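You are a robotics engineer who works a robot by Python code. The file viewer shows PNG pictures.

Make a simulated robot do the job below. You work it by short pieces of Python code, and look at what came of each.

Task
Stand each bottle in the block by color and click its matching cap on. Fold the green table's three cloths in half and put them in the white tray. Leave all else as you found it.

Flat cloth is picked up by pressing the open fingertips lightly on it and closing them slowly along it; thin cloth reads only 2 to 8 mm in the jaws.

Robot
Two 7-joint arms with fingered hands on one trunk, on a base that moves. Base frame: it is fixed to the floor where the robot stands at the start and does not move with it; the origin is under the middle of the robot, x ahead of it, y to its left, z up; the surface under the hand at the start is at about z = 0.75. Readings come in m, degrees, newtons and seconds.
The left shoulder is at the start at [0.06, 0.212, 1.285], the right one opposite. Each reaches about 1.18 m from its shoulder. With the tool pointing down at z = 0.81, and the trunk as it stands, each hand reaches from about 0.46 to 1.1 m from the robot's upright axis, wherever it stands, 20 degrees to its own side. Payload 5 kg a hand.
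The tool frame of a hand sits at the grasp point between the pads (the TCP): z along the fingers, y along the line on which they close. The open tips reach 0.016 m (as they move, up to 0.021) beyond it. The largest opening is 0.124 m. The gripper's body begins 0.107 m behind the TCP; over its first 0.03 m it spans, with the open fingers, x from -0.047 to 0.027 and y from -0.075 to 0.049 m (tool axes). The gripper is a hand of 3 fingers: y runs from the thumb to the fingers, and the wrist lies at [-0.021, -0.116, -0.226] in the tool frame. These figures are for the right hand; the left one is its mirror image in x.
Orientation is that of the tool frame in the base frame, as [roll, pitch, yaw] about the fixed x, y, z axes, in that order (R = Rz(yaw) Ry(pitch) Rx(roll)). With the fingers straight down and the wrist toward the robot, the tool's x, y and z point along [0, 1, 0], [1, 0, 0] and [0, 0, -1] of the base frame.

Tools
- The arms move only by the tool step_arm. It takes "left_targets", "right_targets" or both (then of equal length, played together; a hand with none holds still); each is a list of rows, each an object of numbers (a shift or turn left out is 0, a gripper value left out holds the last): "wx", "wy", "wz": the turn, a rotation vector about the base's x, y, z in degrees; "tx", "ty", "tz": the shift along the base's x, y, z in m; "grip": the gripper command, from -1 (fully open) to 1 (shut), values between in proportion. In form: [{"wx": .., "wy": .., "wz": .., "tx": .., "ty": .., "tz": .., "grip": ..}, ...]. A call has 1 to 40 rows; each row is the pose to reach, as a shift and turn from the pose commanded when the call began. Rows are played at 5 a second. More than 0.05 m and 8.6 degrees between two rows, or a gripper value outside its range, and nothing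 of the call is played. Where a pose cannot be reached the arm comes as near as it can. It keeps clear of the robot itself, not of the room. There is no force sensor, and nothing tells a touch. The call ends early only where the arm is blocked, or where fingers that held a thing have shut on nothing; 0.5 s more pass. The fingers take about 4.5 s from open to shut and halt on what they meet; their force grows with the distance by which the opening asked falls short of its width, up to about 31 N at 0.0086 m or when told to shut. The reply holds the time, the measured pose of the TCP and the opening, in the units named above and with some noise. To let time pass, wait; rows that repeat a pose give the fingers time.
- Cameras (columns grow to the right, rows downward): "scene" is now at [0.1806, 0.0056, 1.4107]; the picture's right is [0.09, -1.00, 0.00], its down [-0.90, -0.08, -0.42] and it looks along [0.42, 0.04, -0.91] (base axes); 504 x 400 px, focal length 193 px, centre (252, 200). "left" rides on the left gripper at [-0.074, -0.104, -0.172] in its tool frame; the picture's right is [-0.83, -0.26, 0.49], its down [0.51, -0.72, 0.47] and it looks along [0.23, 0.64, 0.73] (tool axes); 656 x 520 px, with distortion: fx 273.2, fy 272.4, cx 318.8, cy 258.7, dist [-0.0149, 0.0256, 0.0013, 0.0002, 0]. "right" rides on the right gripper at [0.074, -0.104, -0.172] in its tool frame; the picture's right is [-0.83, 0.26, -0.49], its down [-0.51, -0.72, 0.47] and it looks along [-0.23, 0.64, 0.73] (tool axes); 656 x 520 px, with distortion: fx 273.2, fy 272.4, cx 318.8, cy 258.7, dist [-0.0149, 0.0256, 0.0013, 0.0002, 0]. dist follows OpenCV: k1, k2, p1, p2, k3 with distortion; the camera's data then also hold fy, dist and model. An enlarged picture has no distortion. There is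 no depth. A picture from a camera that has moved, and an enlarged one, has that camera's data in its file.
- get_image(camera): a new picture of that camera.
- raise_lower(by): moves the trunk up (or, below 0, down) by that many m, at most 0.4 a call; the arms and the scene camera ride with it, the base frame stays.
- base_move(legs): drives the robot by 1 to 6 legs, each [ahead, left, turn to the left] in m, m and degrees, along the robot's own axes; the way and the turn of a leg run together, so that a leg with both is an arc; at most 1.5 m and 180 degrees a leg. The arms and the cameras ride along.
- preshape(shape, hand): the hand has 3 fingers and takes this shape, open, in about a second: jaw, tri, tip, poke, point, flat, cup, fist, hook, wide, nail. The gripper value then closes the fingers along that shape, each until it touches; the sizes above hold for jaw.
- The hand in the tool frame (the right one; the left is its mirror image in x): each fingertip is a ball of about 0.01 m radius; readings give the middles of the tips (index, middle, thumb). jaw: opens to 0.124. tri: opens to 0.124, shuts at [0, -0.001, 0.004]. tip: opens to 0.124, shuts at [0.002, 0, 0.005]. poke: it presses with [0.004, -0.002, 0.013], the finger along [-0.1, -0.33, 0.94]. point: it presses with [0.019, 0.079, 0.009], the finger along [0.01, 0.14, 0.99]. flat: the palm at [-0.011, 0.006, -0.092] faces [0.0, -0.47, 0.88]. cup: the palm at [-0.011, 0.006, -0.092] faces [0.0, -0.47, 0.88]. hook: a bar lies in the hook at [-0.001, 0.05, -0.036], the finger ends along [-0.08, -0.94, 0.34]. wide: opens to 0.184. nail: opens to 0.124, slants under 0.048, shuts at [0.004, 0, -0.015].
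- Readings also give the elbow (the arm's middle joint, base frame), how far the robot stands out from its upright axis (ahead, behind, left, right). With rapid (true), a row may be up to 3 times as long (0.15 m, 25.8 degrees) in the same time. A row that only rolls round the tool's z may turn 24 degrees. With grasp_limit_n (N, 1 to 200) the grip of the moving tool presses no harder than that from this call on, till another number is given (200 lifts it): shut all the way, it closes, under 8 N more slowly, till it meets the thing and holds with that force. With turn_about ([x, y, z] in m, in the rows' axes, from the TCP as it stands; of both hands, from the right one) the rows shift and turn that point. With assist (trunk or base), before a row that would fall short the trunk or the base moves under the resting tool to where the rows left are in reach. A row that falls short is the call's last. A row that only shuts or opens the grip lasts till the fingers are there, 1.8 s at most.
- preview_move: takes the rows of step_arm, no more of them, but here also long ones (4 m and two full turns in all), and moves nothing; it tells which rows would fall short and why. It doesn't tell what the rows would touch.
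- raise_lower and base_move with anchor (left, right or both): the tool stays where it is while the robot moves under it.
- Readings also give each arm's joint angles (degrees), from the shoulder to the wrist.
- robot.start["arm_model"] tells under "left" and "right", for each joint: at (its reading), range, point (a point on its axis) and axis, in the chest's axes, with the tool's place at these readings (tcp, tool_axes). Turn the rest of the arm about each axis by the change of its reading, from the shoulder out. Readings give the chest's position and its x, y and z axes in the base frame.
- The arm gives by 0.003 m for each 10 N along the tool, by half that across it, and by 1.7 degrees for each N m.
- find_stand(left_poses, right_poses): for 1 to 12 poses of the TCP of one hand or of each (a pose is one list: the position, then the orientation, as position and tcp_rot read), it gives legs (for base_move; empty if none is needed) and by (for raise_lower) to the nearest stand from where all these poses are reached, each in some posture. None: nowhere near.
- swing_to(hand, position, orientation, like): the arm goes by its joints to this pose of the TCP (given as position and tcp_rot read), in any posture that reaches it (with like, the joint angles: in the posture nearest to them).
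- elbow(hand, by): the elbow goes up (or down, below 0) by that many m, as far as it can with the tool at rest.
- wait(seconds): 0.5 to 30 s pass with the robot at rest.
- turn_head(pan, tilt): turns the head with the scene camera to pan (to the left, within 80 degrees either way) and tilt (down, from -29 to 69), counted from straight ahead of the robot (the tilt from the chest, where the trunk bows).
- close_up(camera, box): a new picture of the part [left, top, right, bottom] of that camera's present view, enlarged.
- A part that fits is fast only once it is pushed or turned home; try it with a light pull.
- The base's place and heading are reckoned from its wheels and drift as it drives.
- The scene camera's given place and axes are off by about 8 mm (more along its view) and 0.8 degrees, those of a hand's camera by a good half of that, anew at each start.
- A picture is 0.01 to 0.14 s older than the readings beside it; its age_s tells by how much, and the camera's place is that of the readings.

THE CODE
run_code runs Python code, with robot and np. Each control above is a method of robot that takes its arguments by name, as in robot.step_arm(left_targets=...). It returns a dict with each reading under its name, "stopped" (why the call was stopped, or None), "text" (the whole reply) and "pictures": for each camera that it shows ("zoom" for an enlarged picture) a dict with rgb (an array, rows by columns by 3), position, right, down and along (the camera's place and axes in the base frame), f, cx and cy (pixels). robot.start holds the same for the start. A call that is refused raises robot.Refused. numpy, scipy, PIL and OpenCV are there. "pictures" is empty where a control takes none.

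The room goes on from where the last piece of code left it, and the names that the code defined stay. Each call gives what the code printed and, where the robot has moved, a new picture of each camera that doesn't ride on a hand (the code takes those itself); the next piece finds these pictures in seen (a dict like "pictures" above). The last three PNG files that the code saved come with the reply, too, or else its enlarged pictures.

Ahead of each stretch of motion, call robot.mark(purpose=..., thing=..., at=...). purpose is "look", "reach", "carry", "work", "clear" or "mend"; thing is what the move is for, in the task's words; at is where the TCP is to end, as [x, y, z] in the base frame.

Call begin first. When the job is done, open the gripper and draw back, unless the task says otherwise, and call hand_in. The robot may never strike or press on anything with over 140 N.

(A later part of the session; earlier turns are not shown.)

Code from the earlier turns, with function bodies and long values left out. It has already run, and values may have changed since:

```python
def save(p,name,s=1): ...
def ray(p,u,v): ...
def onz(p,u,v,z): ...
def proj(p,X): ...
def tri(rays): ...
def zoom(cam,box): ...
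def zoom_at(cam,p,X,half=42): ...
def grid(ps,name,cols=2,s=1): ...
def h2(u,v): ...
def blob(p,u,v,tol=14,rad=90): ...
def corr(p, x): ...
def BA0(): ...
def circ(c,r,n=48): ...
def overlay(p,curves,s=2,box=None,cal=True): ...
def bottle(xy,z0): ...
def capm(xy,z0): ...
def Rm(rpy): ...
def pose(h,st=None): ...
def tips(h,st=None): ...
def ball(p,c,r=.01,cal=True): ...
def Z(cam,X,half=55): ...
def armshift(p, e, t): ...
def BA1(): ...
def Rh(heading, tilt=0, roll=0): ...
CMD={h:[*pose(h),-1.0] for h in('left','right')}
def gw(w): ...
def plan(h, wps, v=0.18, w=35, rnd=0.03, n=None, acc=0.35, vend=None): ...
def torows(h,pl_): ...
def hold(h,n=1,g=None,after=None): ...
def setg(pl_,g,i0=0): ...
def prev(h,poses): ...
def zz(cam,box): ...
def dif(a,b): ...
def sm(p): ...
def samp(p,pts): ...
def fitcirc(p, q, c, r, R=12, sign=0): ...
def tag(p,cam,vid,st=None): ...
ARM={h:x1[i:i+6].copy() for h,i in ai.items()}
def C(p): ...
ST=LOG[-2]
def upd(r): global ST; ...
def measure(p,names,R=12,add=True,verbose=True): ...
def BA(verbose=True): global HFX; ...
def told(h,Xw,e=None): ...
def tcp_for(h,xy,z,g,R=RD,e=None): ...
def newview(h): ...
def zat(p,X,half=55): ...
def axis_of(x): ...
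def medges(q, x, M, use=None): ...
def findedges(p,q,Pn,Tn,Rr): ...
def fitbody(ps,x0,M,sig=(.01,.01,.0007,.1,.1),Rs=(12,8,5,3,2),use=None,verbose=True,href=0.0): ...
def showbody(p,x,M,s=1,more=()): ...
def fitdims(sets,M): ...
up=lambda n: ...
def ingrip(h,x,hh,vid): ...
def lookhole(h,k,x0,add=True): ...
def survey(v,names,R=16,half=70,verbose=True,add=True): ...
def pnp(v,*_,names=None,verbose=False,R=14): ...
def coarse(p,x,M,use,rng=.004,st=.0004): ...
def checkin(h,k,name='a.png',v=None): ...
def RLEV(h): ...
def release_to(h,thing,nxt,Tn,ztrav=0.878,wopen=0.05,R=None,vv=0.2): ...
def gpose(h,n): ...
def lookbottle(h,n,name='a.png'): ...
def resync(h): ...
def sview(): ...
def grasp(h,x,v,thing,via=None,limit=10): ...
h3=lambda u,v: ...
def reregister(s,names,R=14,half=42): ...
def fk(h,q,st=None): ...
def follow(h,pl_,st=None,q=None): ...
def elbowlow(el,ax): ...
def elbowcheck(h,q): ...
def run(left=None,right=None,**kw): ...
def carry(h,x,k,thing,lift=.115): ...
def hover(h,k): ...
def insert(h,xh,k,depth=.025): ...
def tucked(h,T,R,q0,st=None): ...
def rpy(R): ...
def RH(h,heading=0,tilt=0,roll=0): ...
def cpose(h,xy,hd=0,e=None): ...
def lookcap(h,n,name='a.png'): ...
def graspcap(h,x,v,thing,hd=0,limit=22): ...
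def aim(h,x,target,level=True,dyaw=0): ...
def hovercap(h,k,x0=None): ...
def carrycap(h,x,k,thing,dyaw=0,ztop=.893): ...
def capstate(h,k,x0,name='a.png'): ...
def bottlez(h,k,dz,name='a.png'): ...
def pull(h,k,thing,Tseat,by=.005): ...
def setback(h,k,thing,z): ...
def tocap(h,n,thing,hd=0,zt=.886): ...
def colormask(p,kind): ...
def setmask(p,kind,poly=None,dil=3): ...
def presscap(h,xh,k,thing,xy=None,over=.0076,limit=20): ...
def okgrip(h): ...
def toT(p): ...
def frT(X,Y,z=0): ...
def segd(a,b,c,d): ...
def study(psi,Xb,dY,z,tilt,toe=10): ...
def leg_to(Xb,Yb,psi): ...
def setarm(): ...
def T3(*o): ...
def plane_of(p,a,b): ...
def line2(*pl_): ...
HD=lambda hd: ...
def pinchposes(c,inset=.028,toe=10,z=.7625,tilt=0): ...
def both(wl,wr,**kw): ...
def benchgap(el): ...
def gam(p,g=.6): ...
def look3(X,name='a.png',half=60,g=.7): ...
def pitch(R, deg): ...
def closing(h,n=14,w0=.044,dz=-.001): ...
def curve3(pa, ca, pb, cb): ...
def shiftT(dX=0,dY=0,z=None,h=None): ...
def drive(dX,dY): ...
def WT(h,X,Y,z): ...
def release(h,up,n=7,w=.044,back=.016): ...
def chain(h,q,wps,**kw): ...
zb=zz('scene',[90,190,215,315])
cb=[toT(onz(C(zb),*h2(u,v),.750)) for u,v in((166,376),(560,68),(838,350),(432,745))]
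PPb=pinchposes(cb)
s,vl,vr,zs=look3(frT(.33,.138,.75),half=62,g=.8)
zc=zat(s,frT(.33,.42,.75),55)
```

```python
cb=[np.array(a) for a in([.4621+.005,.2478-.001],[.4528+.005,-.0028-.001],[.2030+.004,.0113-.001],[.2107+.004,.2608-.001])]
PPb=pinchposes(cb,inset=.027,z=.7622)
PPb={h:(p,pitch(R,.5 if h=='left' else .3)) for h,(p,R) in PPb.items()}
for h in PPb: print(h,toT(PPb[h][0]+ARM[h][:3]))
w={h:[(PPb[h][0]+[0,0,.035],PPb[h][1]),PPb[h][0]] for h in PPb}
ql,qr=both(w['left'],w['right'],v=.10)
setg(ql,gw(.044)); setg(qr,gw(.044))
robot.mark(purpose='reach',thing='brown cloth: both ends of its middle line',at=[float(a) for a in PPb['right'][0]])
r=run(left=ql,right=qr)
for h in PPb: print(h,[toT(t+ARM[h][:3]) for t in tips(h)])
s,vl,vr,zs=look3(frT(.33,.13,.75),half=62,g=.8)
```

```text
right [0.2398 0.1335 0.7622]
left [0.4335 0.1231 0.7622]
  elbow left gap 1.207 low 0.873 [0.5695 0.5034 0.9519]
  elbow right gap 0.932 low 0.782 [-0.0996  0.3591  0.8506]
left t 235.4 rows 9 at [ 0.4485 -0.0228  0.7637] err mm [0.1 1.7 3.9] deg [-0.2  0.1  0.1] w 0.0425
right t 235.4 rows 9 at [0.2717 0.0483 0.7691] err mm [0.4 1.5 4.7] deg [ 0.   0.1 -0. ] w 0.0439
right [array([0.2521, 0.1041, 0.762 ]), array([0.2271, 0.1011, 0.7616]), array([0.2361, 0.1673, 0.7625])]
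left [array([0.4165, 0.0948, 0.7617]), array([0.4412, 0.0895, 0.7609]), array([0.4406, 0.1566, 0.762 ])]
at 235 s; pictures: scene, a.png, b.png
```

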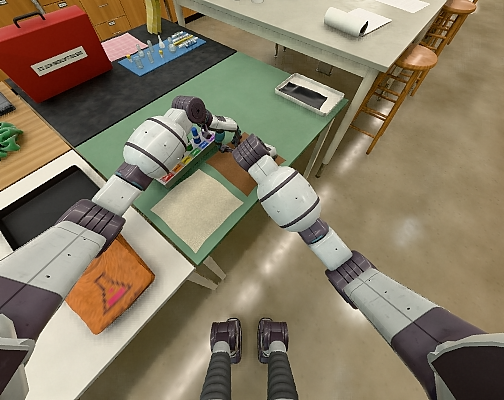

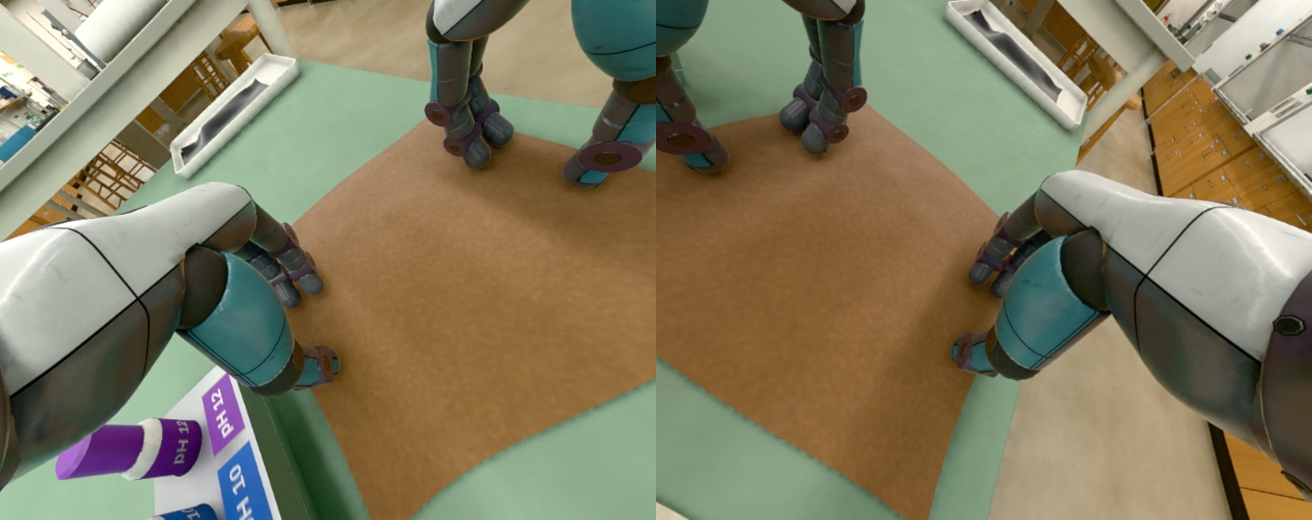

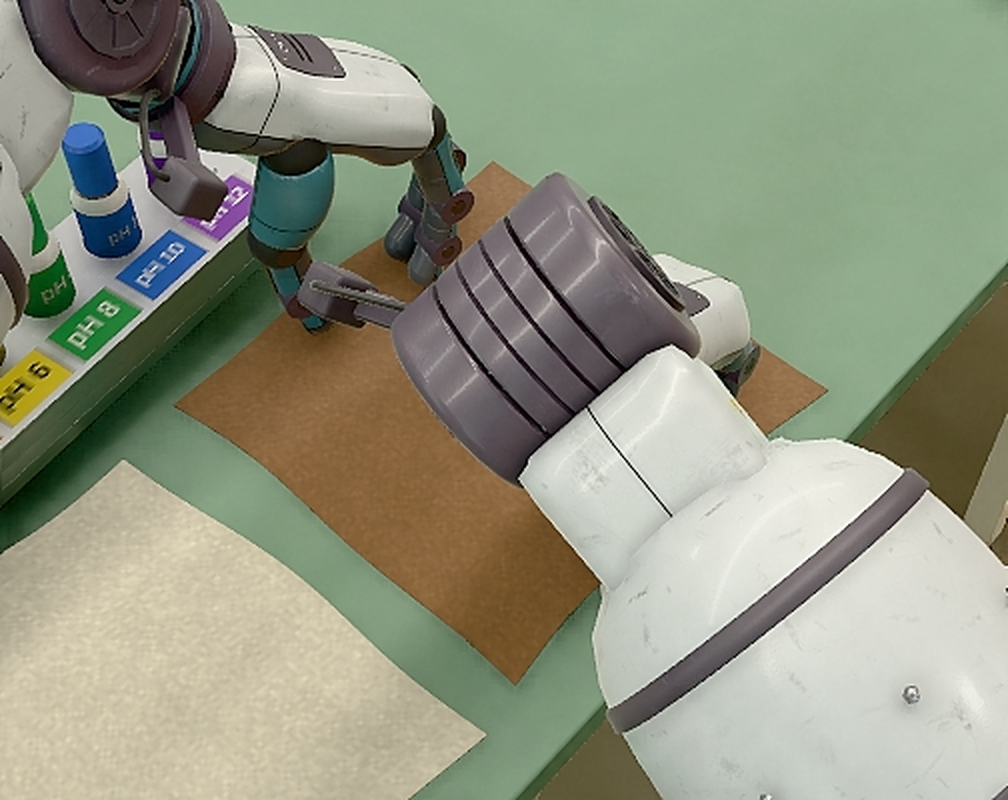

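```python
robot.mark(purpose='work',thing='brown cloth: pinch its middle line',at=[float(a) for a in CMD['right'][0]])
r=run(left=closing('left',dz=-.0005),right=closing('right',dz=0),grasp_limit_n=20)
for h in PPb: print(h,[toT(t+ARM[h][:3]) for t in tips(h)])
s,vl,vr,zs=look3(frT(.33,.13,.75),half=62,g=.8)
```

```text
elbow left gap 1.252 low 0.874 [0.5666 0.5037 0.9526]
  elbow right gap 1.008 low 0.783 [-0.0979  0.363   0.8516]
left t 240.2 rows 15 at [ 0.4485 -0.0225  0.7621] err mm [0.1 2.  2.8] deg [-0.2  0.1  0.1] w 0.0065
right t 240.2 rows 15 at [0.271  0.048  0.7672] err mm [-0.3  1.2  2.8] deg [-0.2  0.  -0.1] w 0.0095
right [array([0.2491, 0.1225, 0.761 ]), array([0.2246, 0.1214, 0.7632]), array([0.2399, 0.1396, 0.7635])]
left [array([0.4224, 0.1164, 0.7603]), array([0.4454, 0.1122, 0.7613]), array([0.4339, 0.1323, 0.7637])]
at 240 s; pictures: scene, a.png, b.png
```

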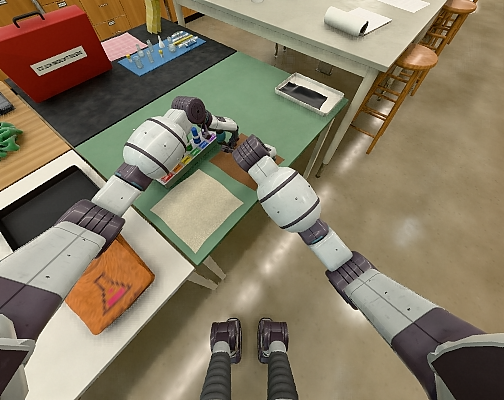

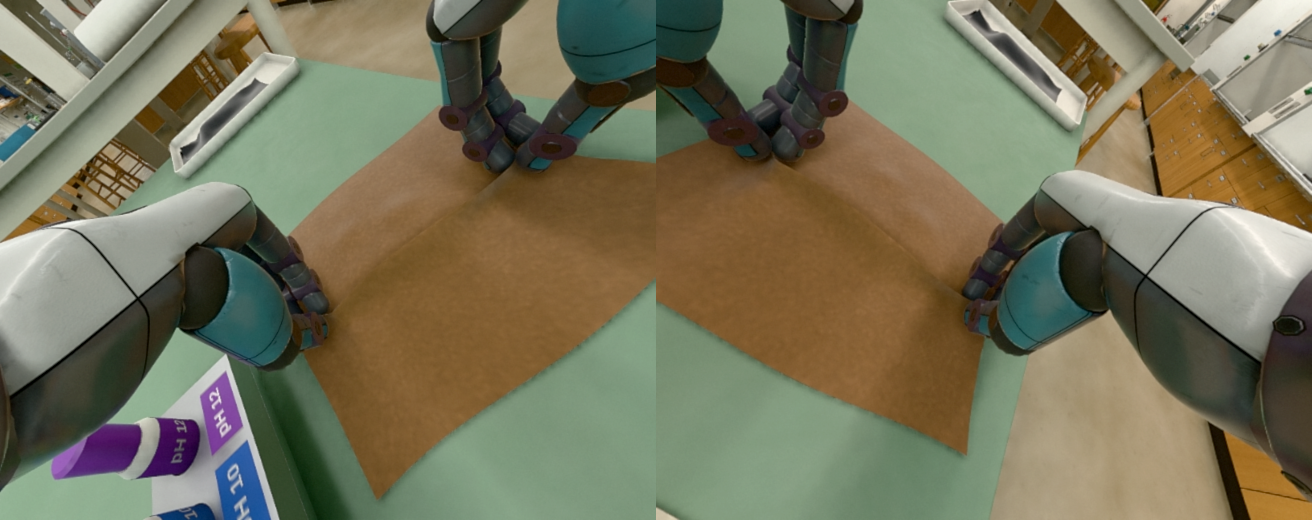

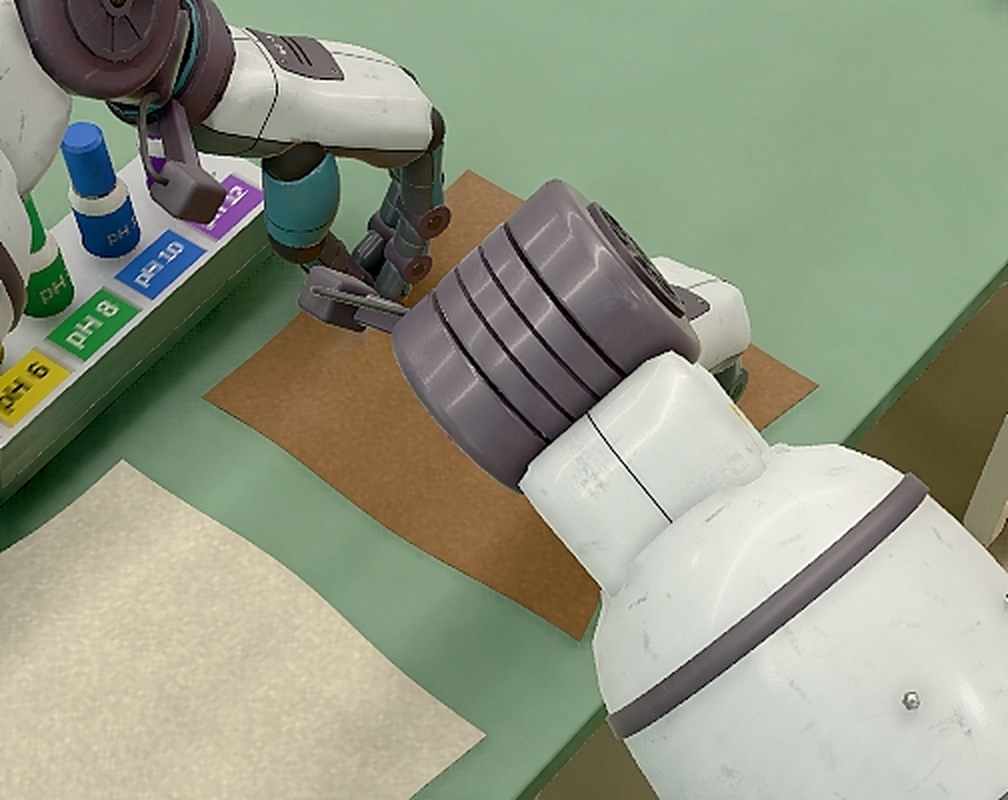

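```python
bef=[(174,406),(494,161),(828,388),(516,685)]; aft=[(203,398),(469,169),(819,386),(581,640)]
for n,a,b in zip(['far-left','far-right','near-right','near-left'],bef,aft):
    A=toT(onz(C(zs),*h2(*a),.75));B=toT(onz(C(zs),*h2(*b),.75)); print(n,A[:2],B[:2],np.round((B-A)[:2]*1000,1))
print('near-left',T3((zs,*h2(581,640)),(vr,310,455)),'far-left',T3((zs,*h2(203,398)),(vl,380,501)))
z1=zz('left',[400,60,640,250]); z2=zz('right',[20,60,260,250]); grid([gam(z1,.7),gam(z2,.7)],'a.png')
z3=zz('left',[250,250,390,380]); z4=zz('right',[260,240,400,370]); grid([gam(z3,.7),gam(z4,.7)],'b.png')
```

```text
far-left [0.4619 0.2473] [0.454  0.2335] [ -7.9 -13.8]
far-right [ 0.4518 -0.0027] [0.4587 0.0118] [ 6.9 14.6]
near-right [0.2014 0.011 ] [0.2059 0.013 ] [4.5 2. ]
near-left [0.2111 0.2599] [0.2031 0.2201] [ -8.  -39.9]
near-left (array([0.2038, 0.2192, 0.7482]), array([0., 0.])) far-left (array([0.4544, 0.2325, 0.7487]), array([0.6, 0.6]))
at 240 s; pictures: a.png, b.png
```

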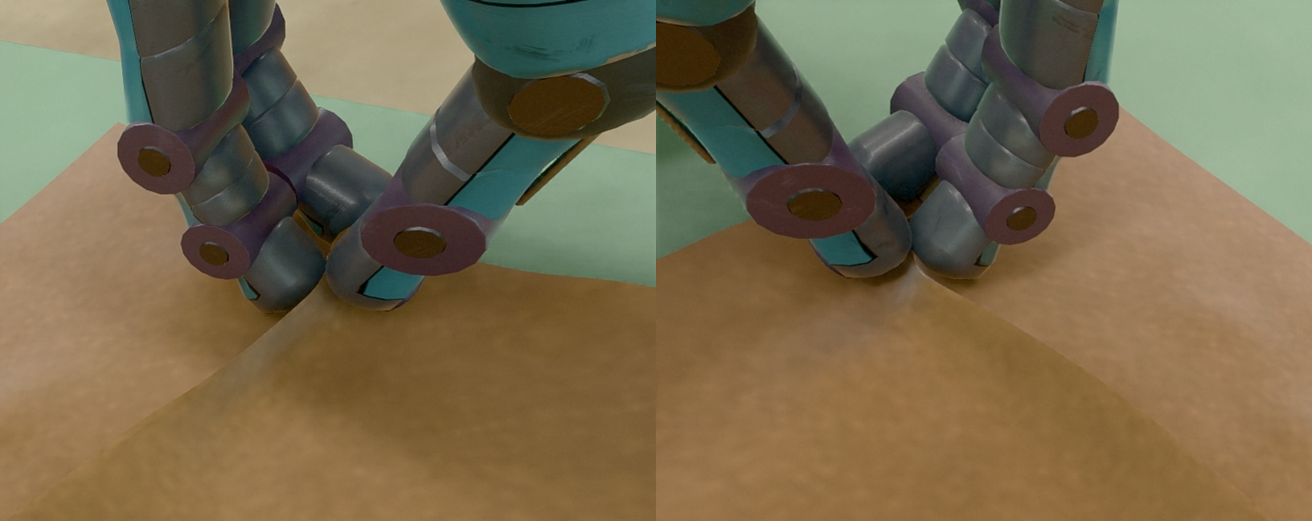

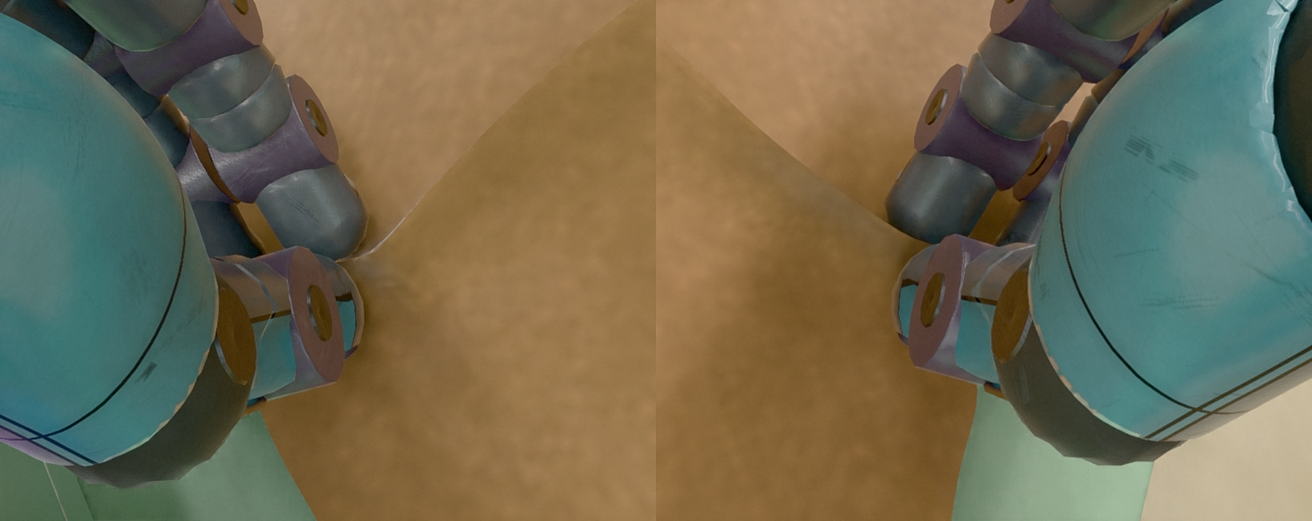

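```python
p0,R0,_=CMD['right']; d=R0[:,1].copy(); d[2]=0; d/=np.linalg.norm(d)
qr=[[p0+[0,0,.0012*min(1,i/2)],R0,gw(.008+(.034-.008)*min(1,(i+1)/6))] for i in range(7)]
R1=pitch(R0,-.6); p1=p0+frT(-.001,-.014,.0006)
qr+=[[p0+[0,0,.010],R1,gw(.034)],[p0+(p1-p0)*.6+[0,0,.012],R1,gw(.044)],[p1+[0,0,.010],R1,gw(.044)],[p1+[0,0,.005],R1,gw(.044)],[p1,R1,gw(.044)]]
robot.mark(purpose='mend',thing='brown cloth: centre the near pinch',at=[float(a) for a in p1])
r=run(right=qr)
print([toT(t+ARM['right'][:3]) for t in tips('right')],r['left_grip_width'])
s,vl,vr,zs=look3(frT(.33,.13,.75),half=62,g=.8)
```

```text
elbow right gap 0.997 low 0.783 [-0.0996  0.356   0.8537]
right t 243.8 rows 12 at [0.2668 0.0355 0.769 ] err mm [1.  1.6 4. ] deg [-0.1 -0.1 -0.1] w 0.0442
[array([0.2515, 0.0921, 0.762 ]), array([0.2276, 0.0891, 0.7612]), array([0.2358, 0.1542, 0.7637])] 0.0065
at 244 s; pictures: scene, a.png, b.png
```

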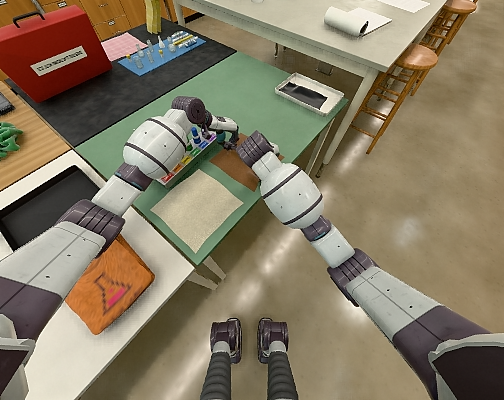

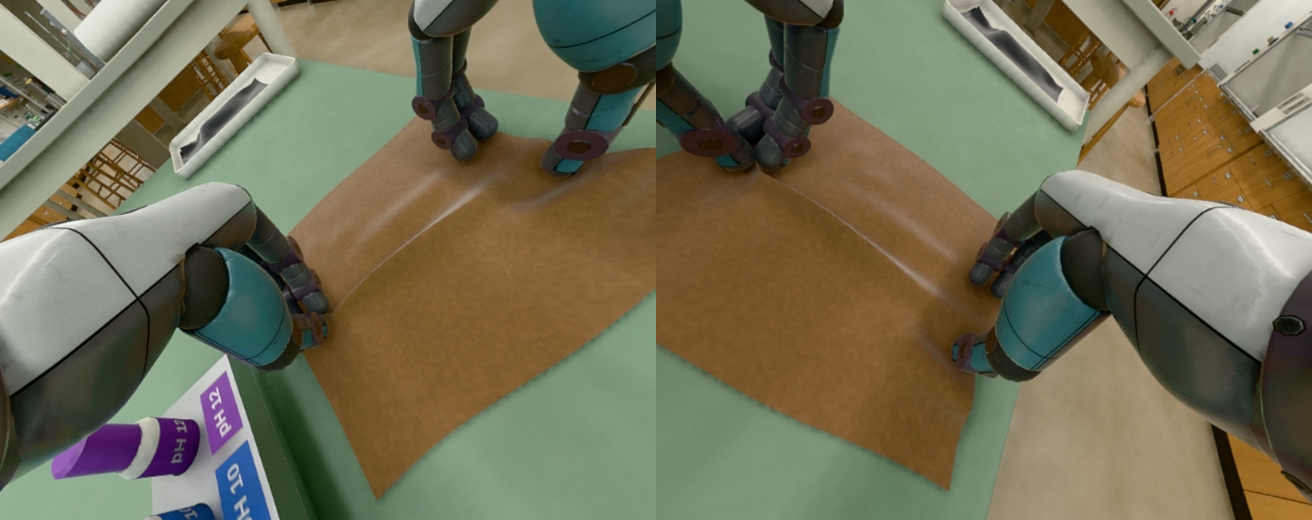

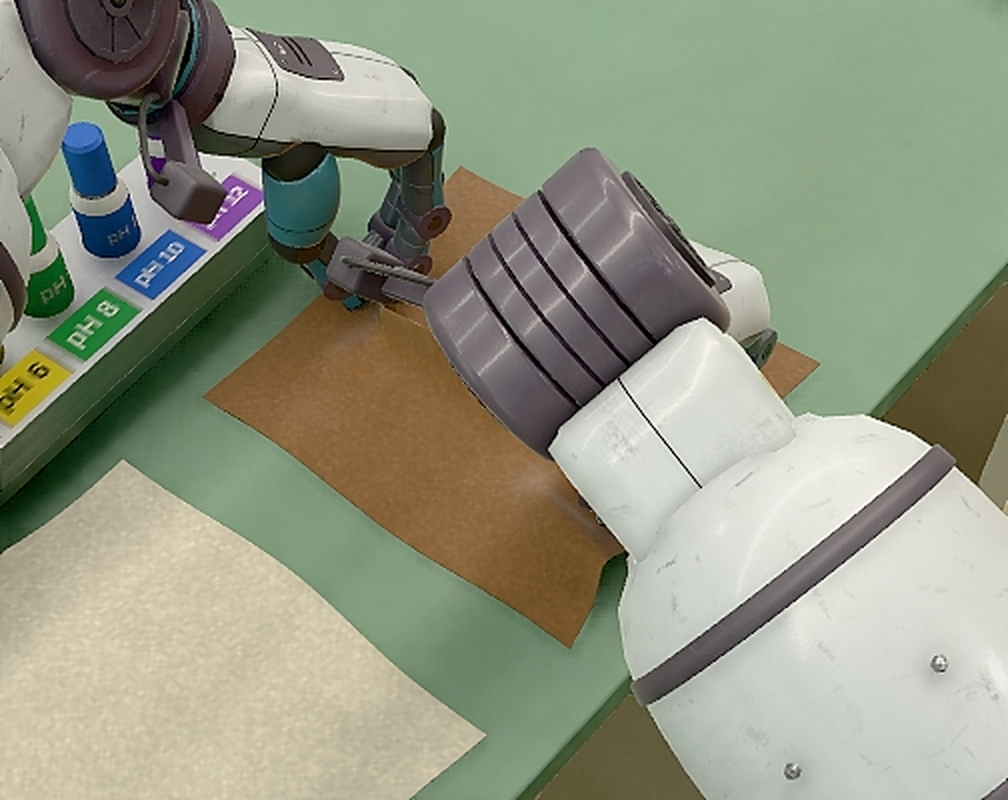

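```python
for n,b in zip(['far-left','far-right','near-right','near-left'],[(204,397),(461,166),(820,364),(572,648)]):
    print(n,toT(onz(C(zs),*h2(*b),.75))[:2])
print('near-left',T3((zs,*h2(572,648)),(vr,293,490)))
z1=zz('left',[400,60,656,260]); z2=zz('right',[200,230,420,510]); grid([gam(z1,.8),gam(z2,.8)],'a.png')
```

```text
far-left [0.4544 0.2327]
far-right [0.4642 0.013 ]
near-right [ 0.2146 -0.0001]
near-left [0.2037 0.2265]
near-left (array([0.2049, 0.225 , 0.7468]), array([0.1, 0.1]))
at 244 s; pictures: a.png
```

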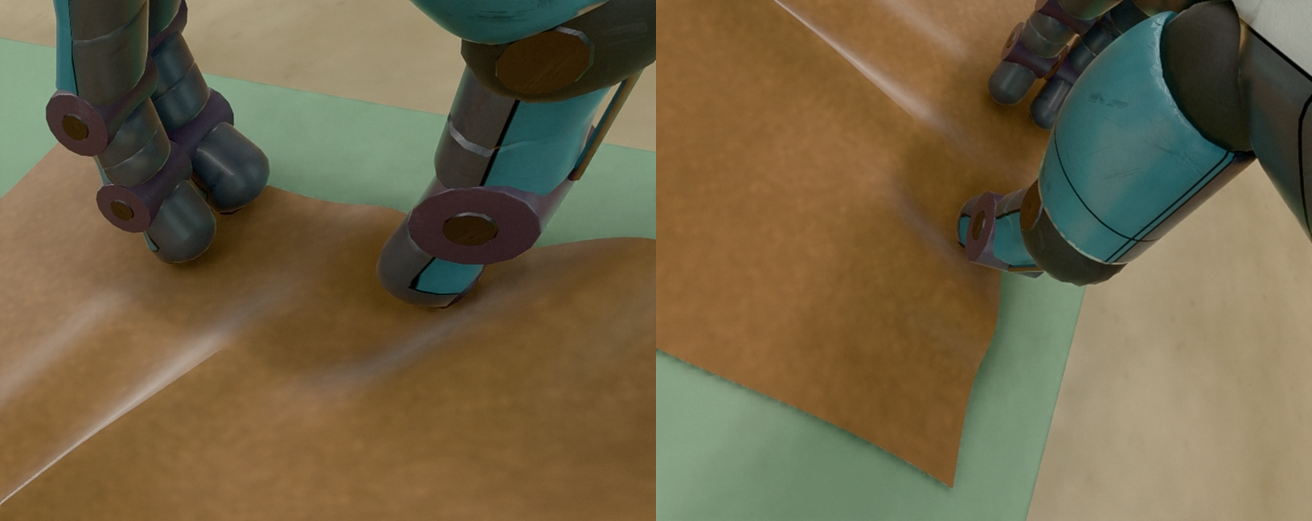

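```python
robot.mark(purpose='work',thing='brown cloth: pinch its middle line',at=[float(a) for a in CMD['right'][0]])
r=run(right=closing('right',dz=-.0005),grasp_limit_n=20)
for h in PPb: print(h,[toT(t+ARM[h][:3]) for t in tips(h)],r[h+'_grip_width'])
s,vl,vr,zs=look3(frT(.33,.13,.75),half=62,g=.8)
```

```text
elbow right gap 0.999 low 0.786 [-0.1006  0.355   0.8545]
right t 247.6 rows 15 at [0.2667 0.0348 0.7692] err mm [0.9 0.9 4.7] deg [-0.3 -0.1 -0.1] w 0.0031
right [array([0.2482, 0.1121, 0.7624]), array([0.2244, 0.1096, 0.763 ]), array([0.239 , 0.1236, 0.7668])] 0.0031
left [array([0.4225, 0.1165, 0.7603]), array([0.4454, 0.1123, 0.7613]), array([0.4343, 0.1315, 0.7633])] 0.0065
at 248 s; pictures: scene, a.png, b.png
```

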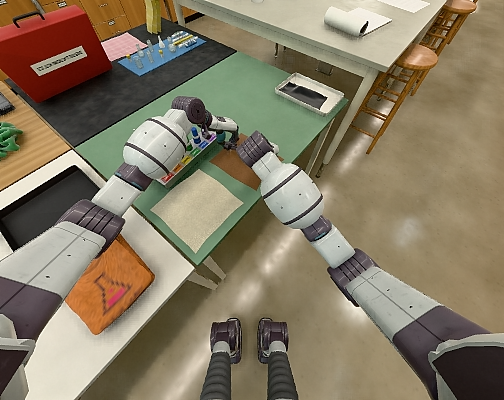

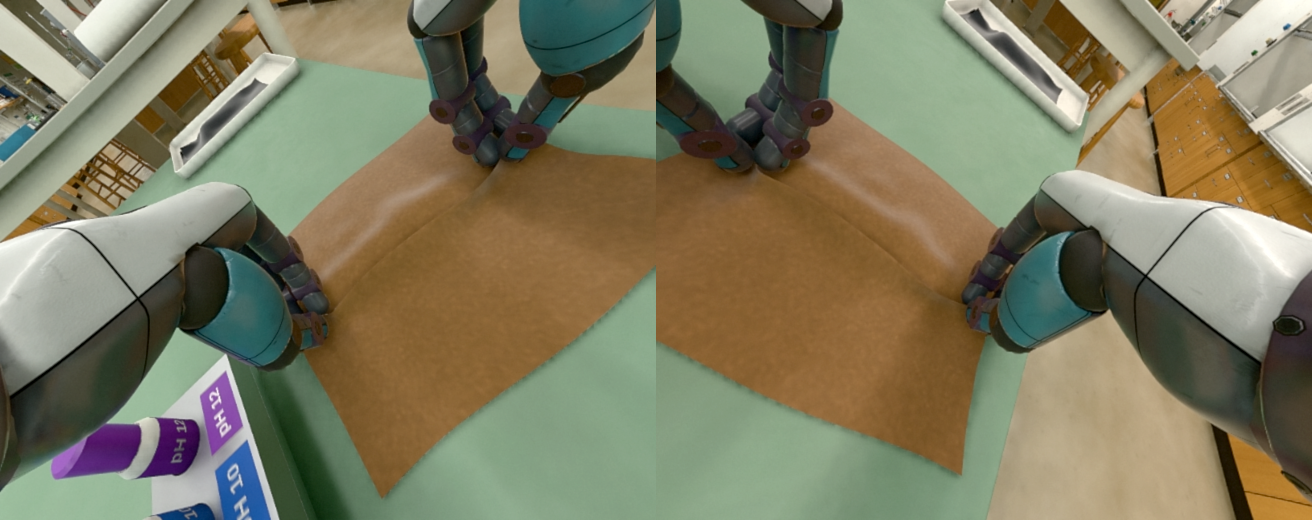

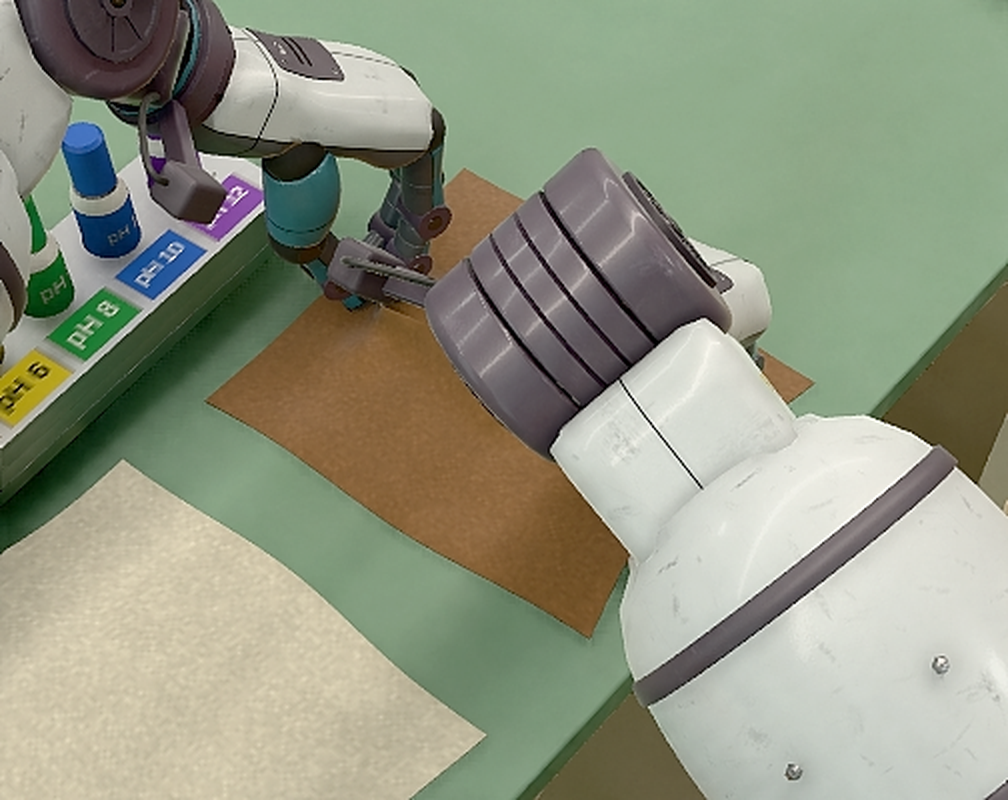

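```python
for n,b in zip(['far-left','far-right','near-right','near-left'],[(205,401),(464,168),(814,383),(592,637)]):
    print(n,toT(onz(C(zs),*h2(*b),.75))[:2])
z1=zz('left',[420,80,590,215]); z2=zz('right',[260,240,400,370]); grid([gam(z1,.7),gam(z2,.7)],'a.png')
print(ST['right_fingertips'],ST['left_fingertips'])
```

```text
far-left [0.4518 0.2344]
far-right [0.4616 0.0132]
near-right [0.2093 0.013 ]
near-left [0.2001 0.2153]
[[0.0077, 0.0095, 0.0046], [-0.0163, 0.0091, 0.0038], [-0.0001, -0.003, 0.0002]] [[-0.0083, 0.0107, 0.0043], [0.015, 0.0096, 0.0033], [-0.0002, -0.0065, 0.0011]]
at 248 s; pictures: a.png
```

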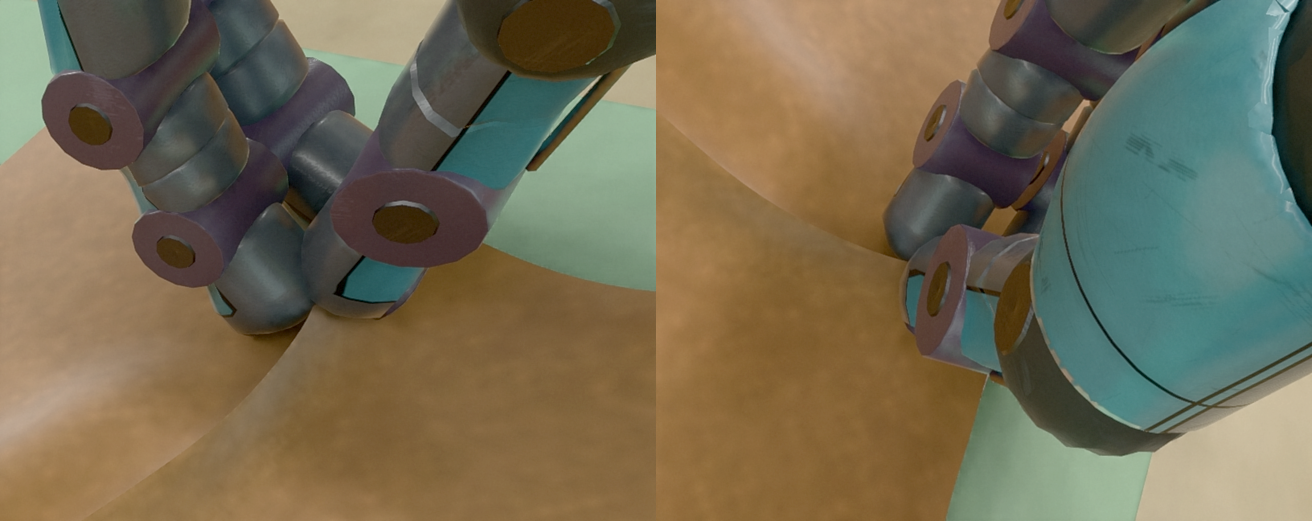

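```python
ql,qr=both([shiftT(0,0,.80,'left')],[shiftT(0,0,.80,'right')],v=.04)
robot.mark(purpose='work',thing='brown cloth: lift by its middle so it folds in half',at=[float(a) for a in qr[-1][0]])
r=run(left=ql,right=qr)
s,vl,vr,zs=look3(frT(.33,.13,.77),half=62,g=.8)
```

```text
elbow left gap 1.252 low 0.875 [0.5766 0.4997 0.962 ]
  elbow right gap 0.985 low 0.787 [-0.094   0.3429  0.8606]
left t 249.3 rows 6 at [ 0.4487 -0.0229  0.7983] err mm [0.3 1.6 0.7] deg [-0.2  0.1  0.1] w 0.0065
right t 249.3 rows 6 at [0.2661 0.0351 0.8024] err mm [0.3 1.2 0.2] deg [-0.1 -0.1 -0. ] w 0.0
at 249 s; pictures: scene, a.png, b.png
```

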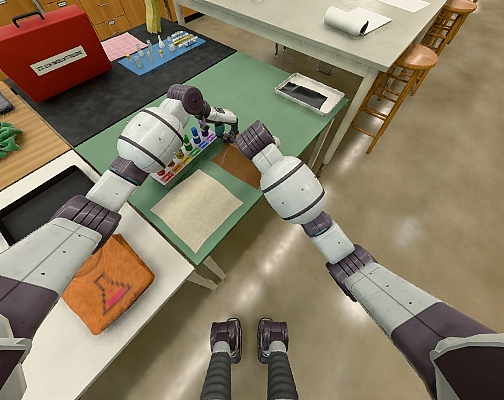

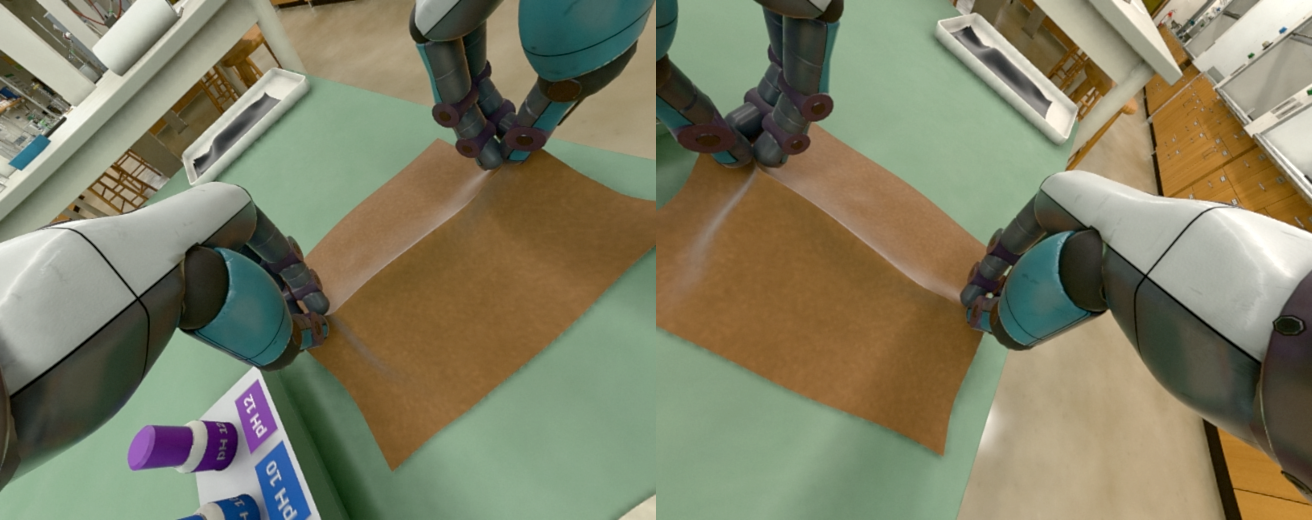

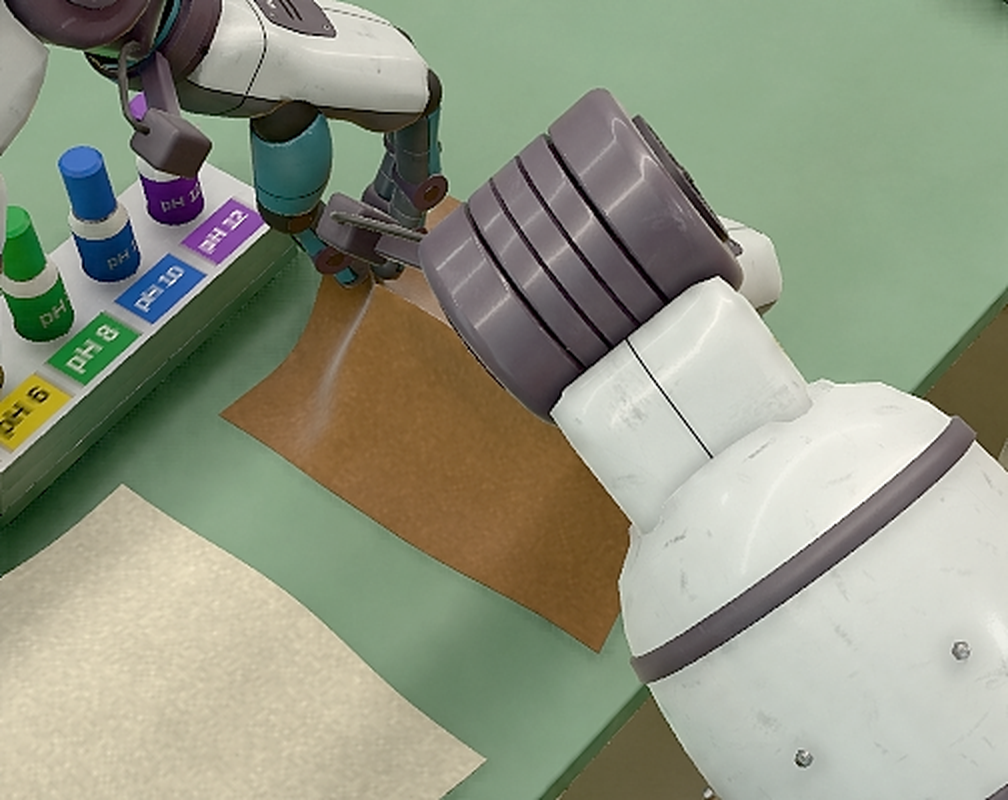

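```python
z1=zz('left',[420,90,590,225]); z2=zz('right',[250,230,400,380]); grid([gam(z1,.7),gam(z2,.7)],'a.png')
print(ST['right_fingertips'],ST['left_fingertips'])
print('ridge at right tips',T3((vl,497,168),(vr,305,302)))
print('ridge mid',T3((vl,465,208),(vr,262,283)))
print([toT(t+ARM['right'][:3]) for t in tips('right')])
for n,b in zip(['far-left','near-left'],[(219,413),(599,654)]):
    print(n,toT(onz(C(zs),*h2(*b),.75))[:2])
print('near-right',toT(onz(C(vl),438,139,.75)))
```

```text
[[0.0088, 0.0081, 0.0042], [-0.0151, 0.0064, 0.0041], [-0.0007, -0.003, 0.0007]] [[-0.0083, 0.0107, 0.0043], [0.015, 0.0096, 0.0033], [-0.0002, -0.0065, 0.0011]]
ridge at right tips (array([0.2547, 0.122 , 0.7941]), array([0.3, 0.3]))
ridge mid (array([0.2901, 0.1268, 0.7881]), array([0.5, 0.5]))
[array([0.2485, 0.1137, 0.796 ]), array([0.2245, 0.1126, 0.796 ]), array([0.2377, 0.1236, 0.7995])]
far-left [0.4521 0.2235]
near-left [0.2003 0.2097]
near-right [0.217  0.0116 0.75  ]
at 249 s; pictures: a.png
```

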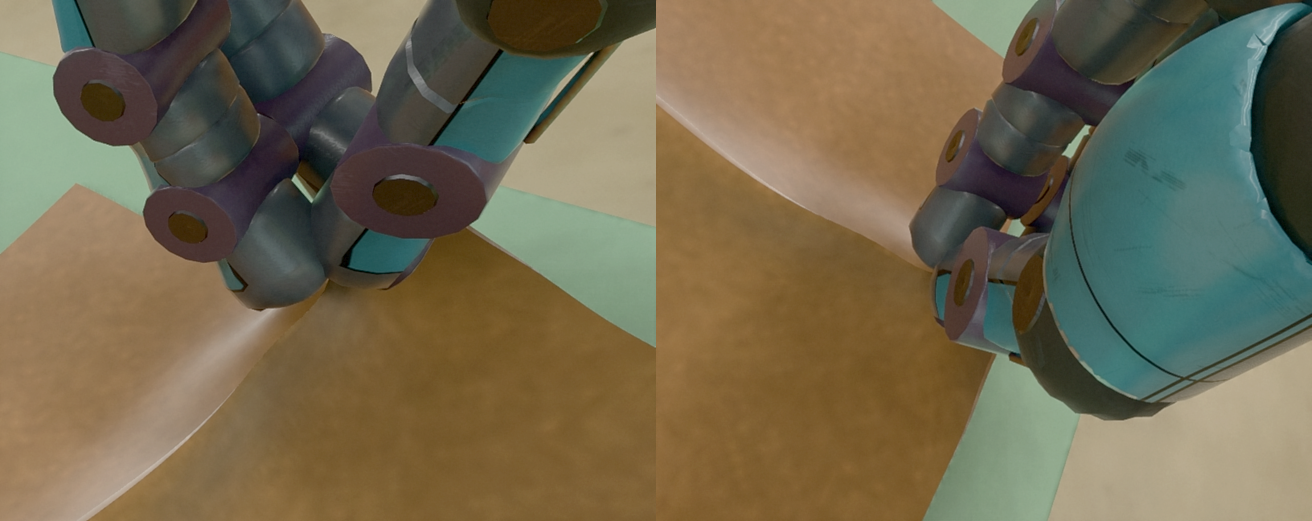

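```python
ql,qr=both([shiftT(0,-.005,.925,'left')],[shiftT(.001,-.002,.925,'right')],v=.08)
robot.mark(purpose='work',thing='brown cloth: lift by its middle so it folds in half',at=[float(a) for a in qr[-1][0]])
r=run(left=ql,right=qr)
s,vl,vr,zs=look3(frT(.33,.12,.85),half=62,g=.8)
```

```text
elbow left gap 1.232 low 0.886 [0.5975 0.4715 1.0025]
  elbow right gap 0.926 low 0.792 [-0.058   0.2942  0.8916]
left t 251.6 rows 9 at [ 0.4472 -0.0271  0.9231] err mm [0.5 2.1 0.5] deg [-0.2  0.1  0.1] w 0.0065
right t 251.6 rows 9 at [0.2666 0.0328 0.9279] err mm [0.5 1.1 0.7] deg [-0.  -0.1 -0. ] w 0.0
at 253 s; pictures: scene, a.png, b.png
```

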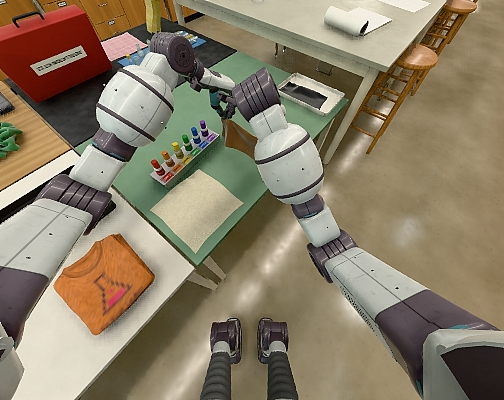

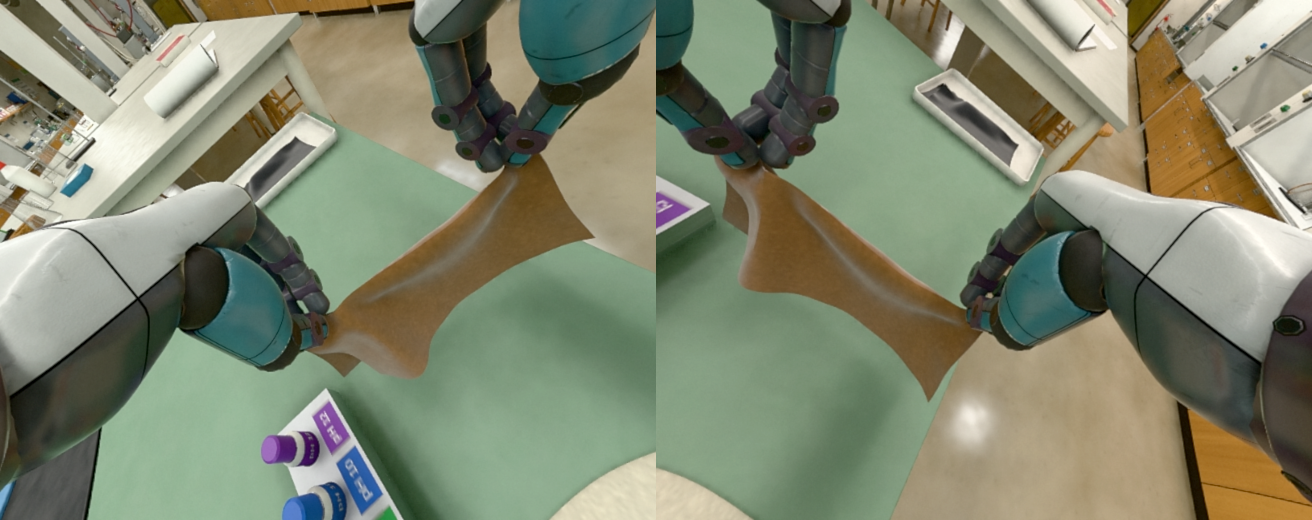

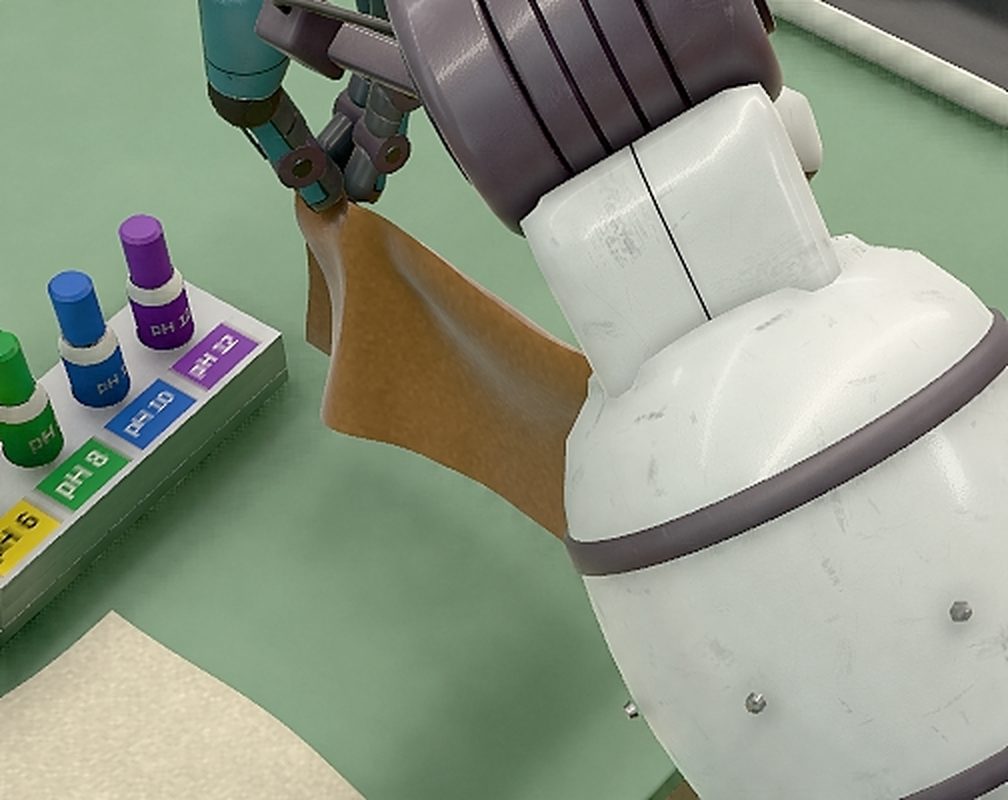

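```python
z1=zz('left',[280,240,480,400]); z2=zz('right',[30,130,230,310]); grid([gam(z1,.8),gam(z2,.8)],'a.png')
z3=zz('left',[420,130,620,300]); z4=zz('right',[180,240,380,410]); grid([gam(z3,.8),gam(z4,.8)],'b.png')
print('near corner',T3((vl,596,238),(vr,273,402)))
print('far corner',T3((vl,346,377),(vr,68,217),(zs,*h2(306,340))))
print('cone',T3((vl,424,372),(vr,86,283),(zs,*h2(325,423))))
for h in PPb: print(h,[toT(t+ARM[h][:3]) for t in tips(h)])
```

```text
near corner (array([0.2145, 0.1696, 0.8247]), array([0.2, 0.2]))
far corner (array([0.4669, 0.124 , 0.8095]), array([0.8, 1.8, 1.1]))
cone (array([0.3987, 0.1731, 0.835 ]), array([2.8, 4. , 3.2]))
right [array([0.2497, 0.1117, 0.9215]), array([0.2258, 0.1106, 0.9214]), array([0.2389, 0.1216, 0.925 ])]
left [array([0.4227, 0.1116, 0.9213]), array([0.4456, 0.1074, 0.9223]), array([0.4345, 0.1266, 0.9243])]
at 253 s; pictures: a.png, b.png
```

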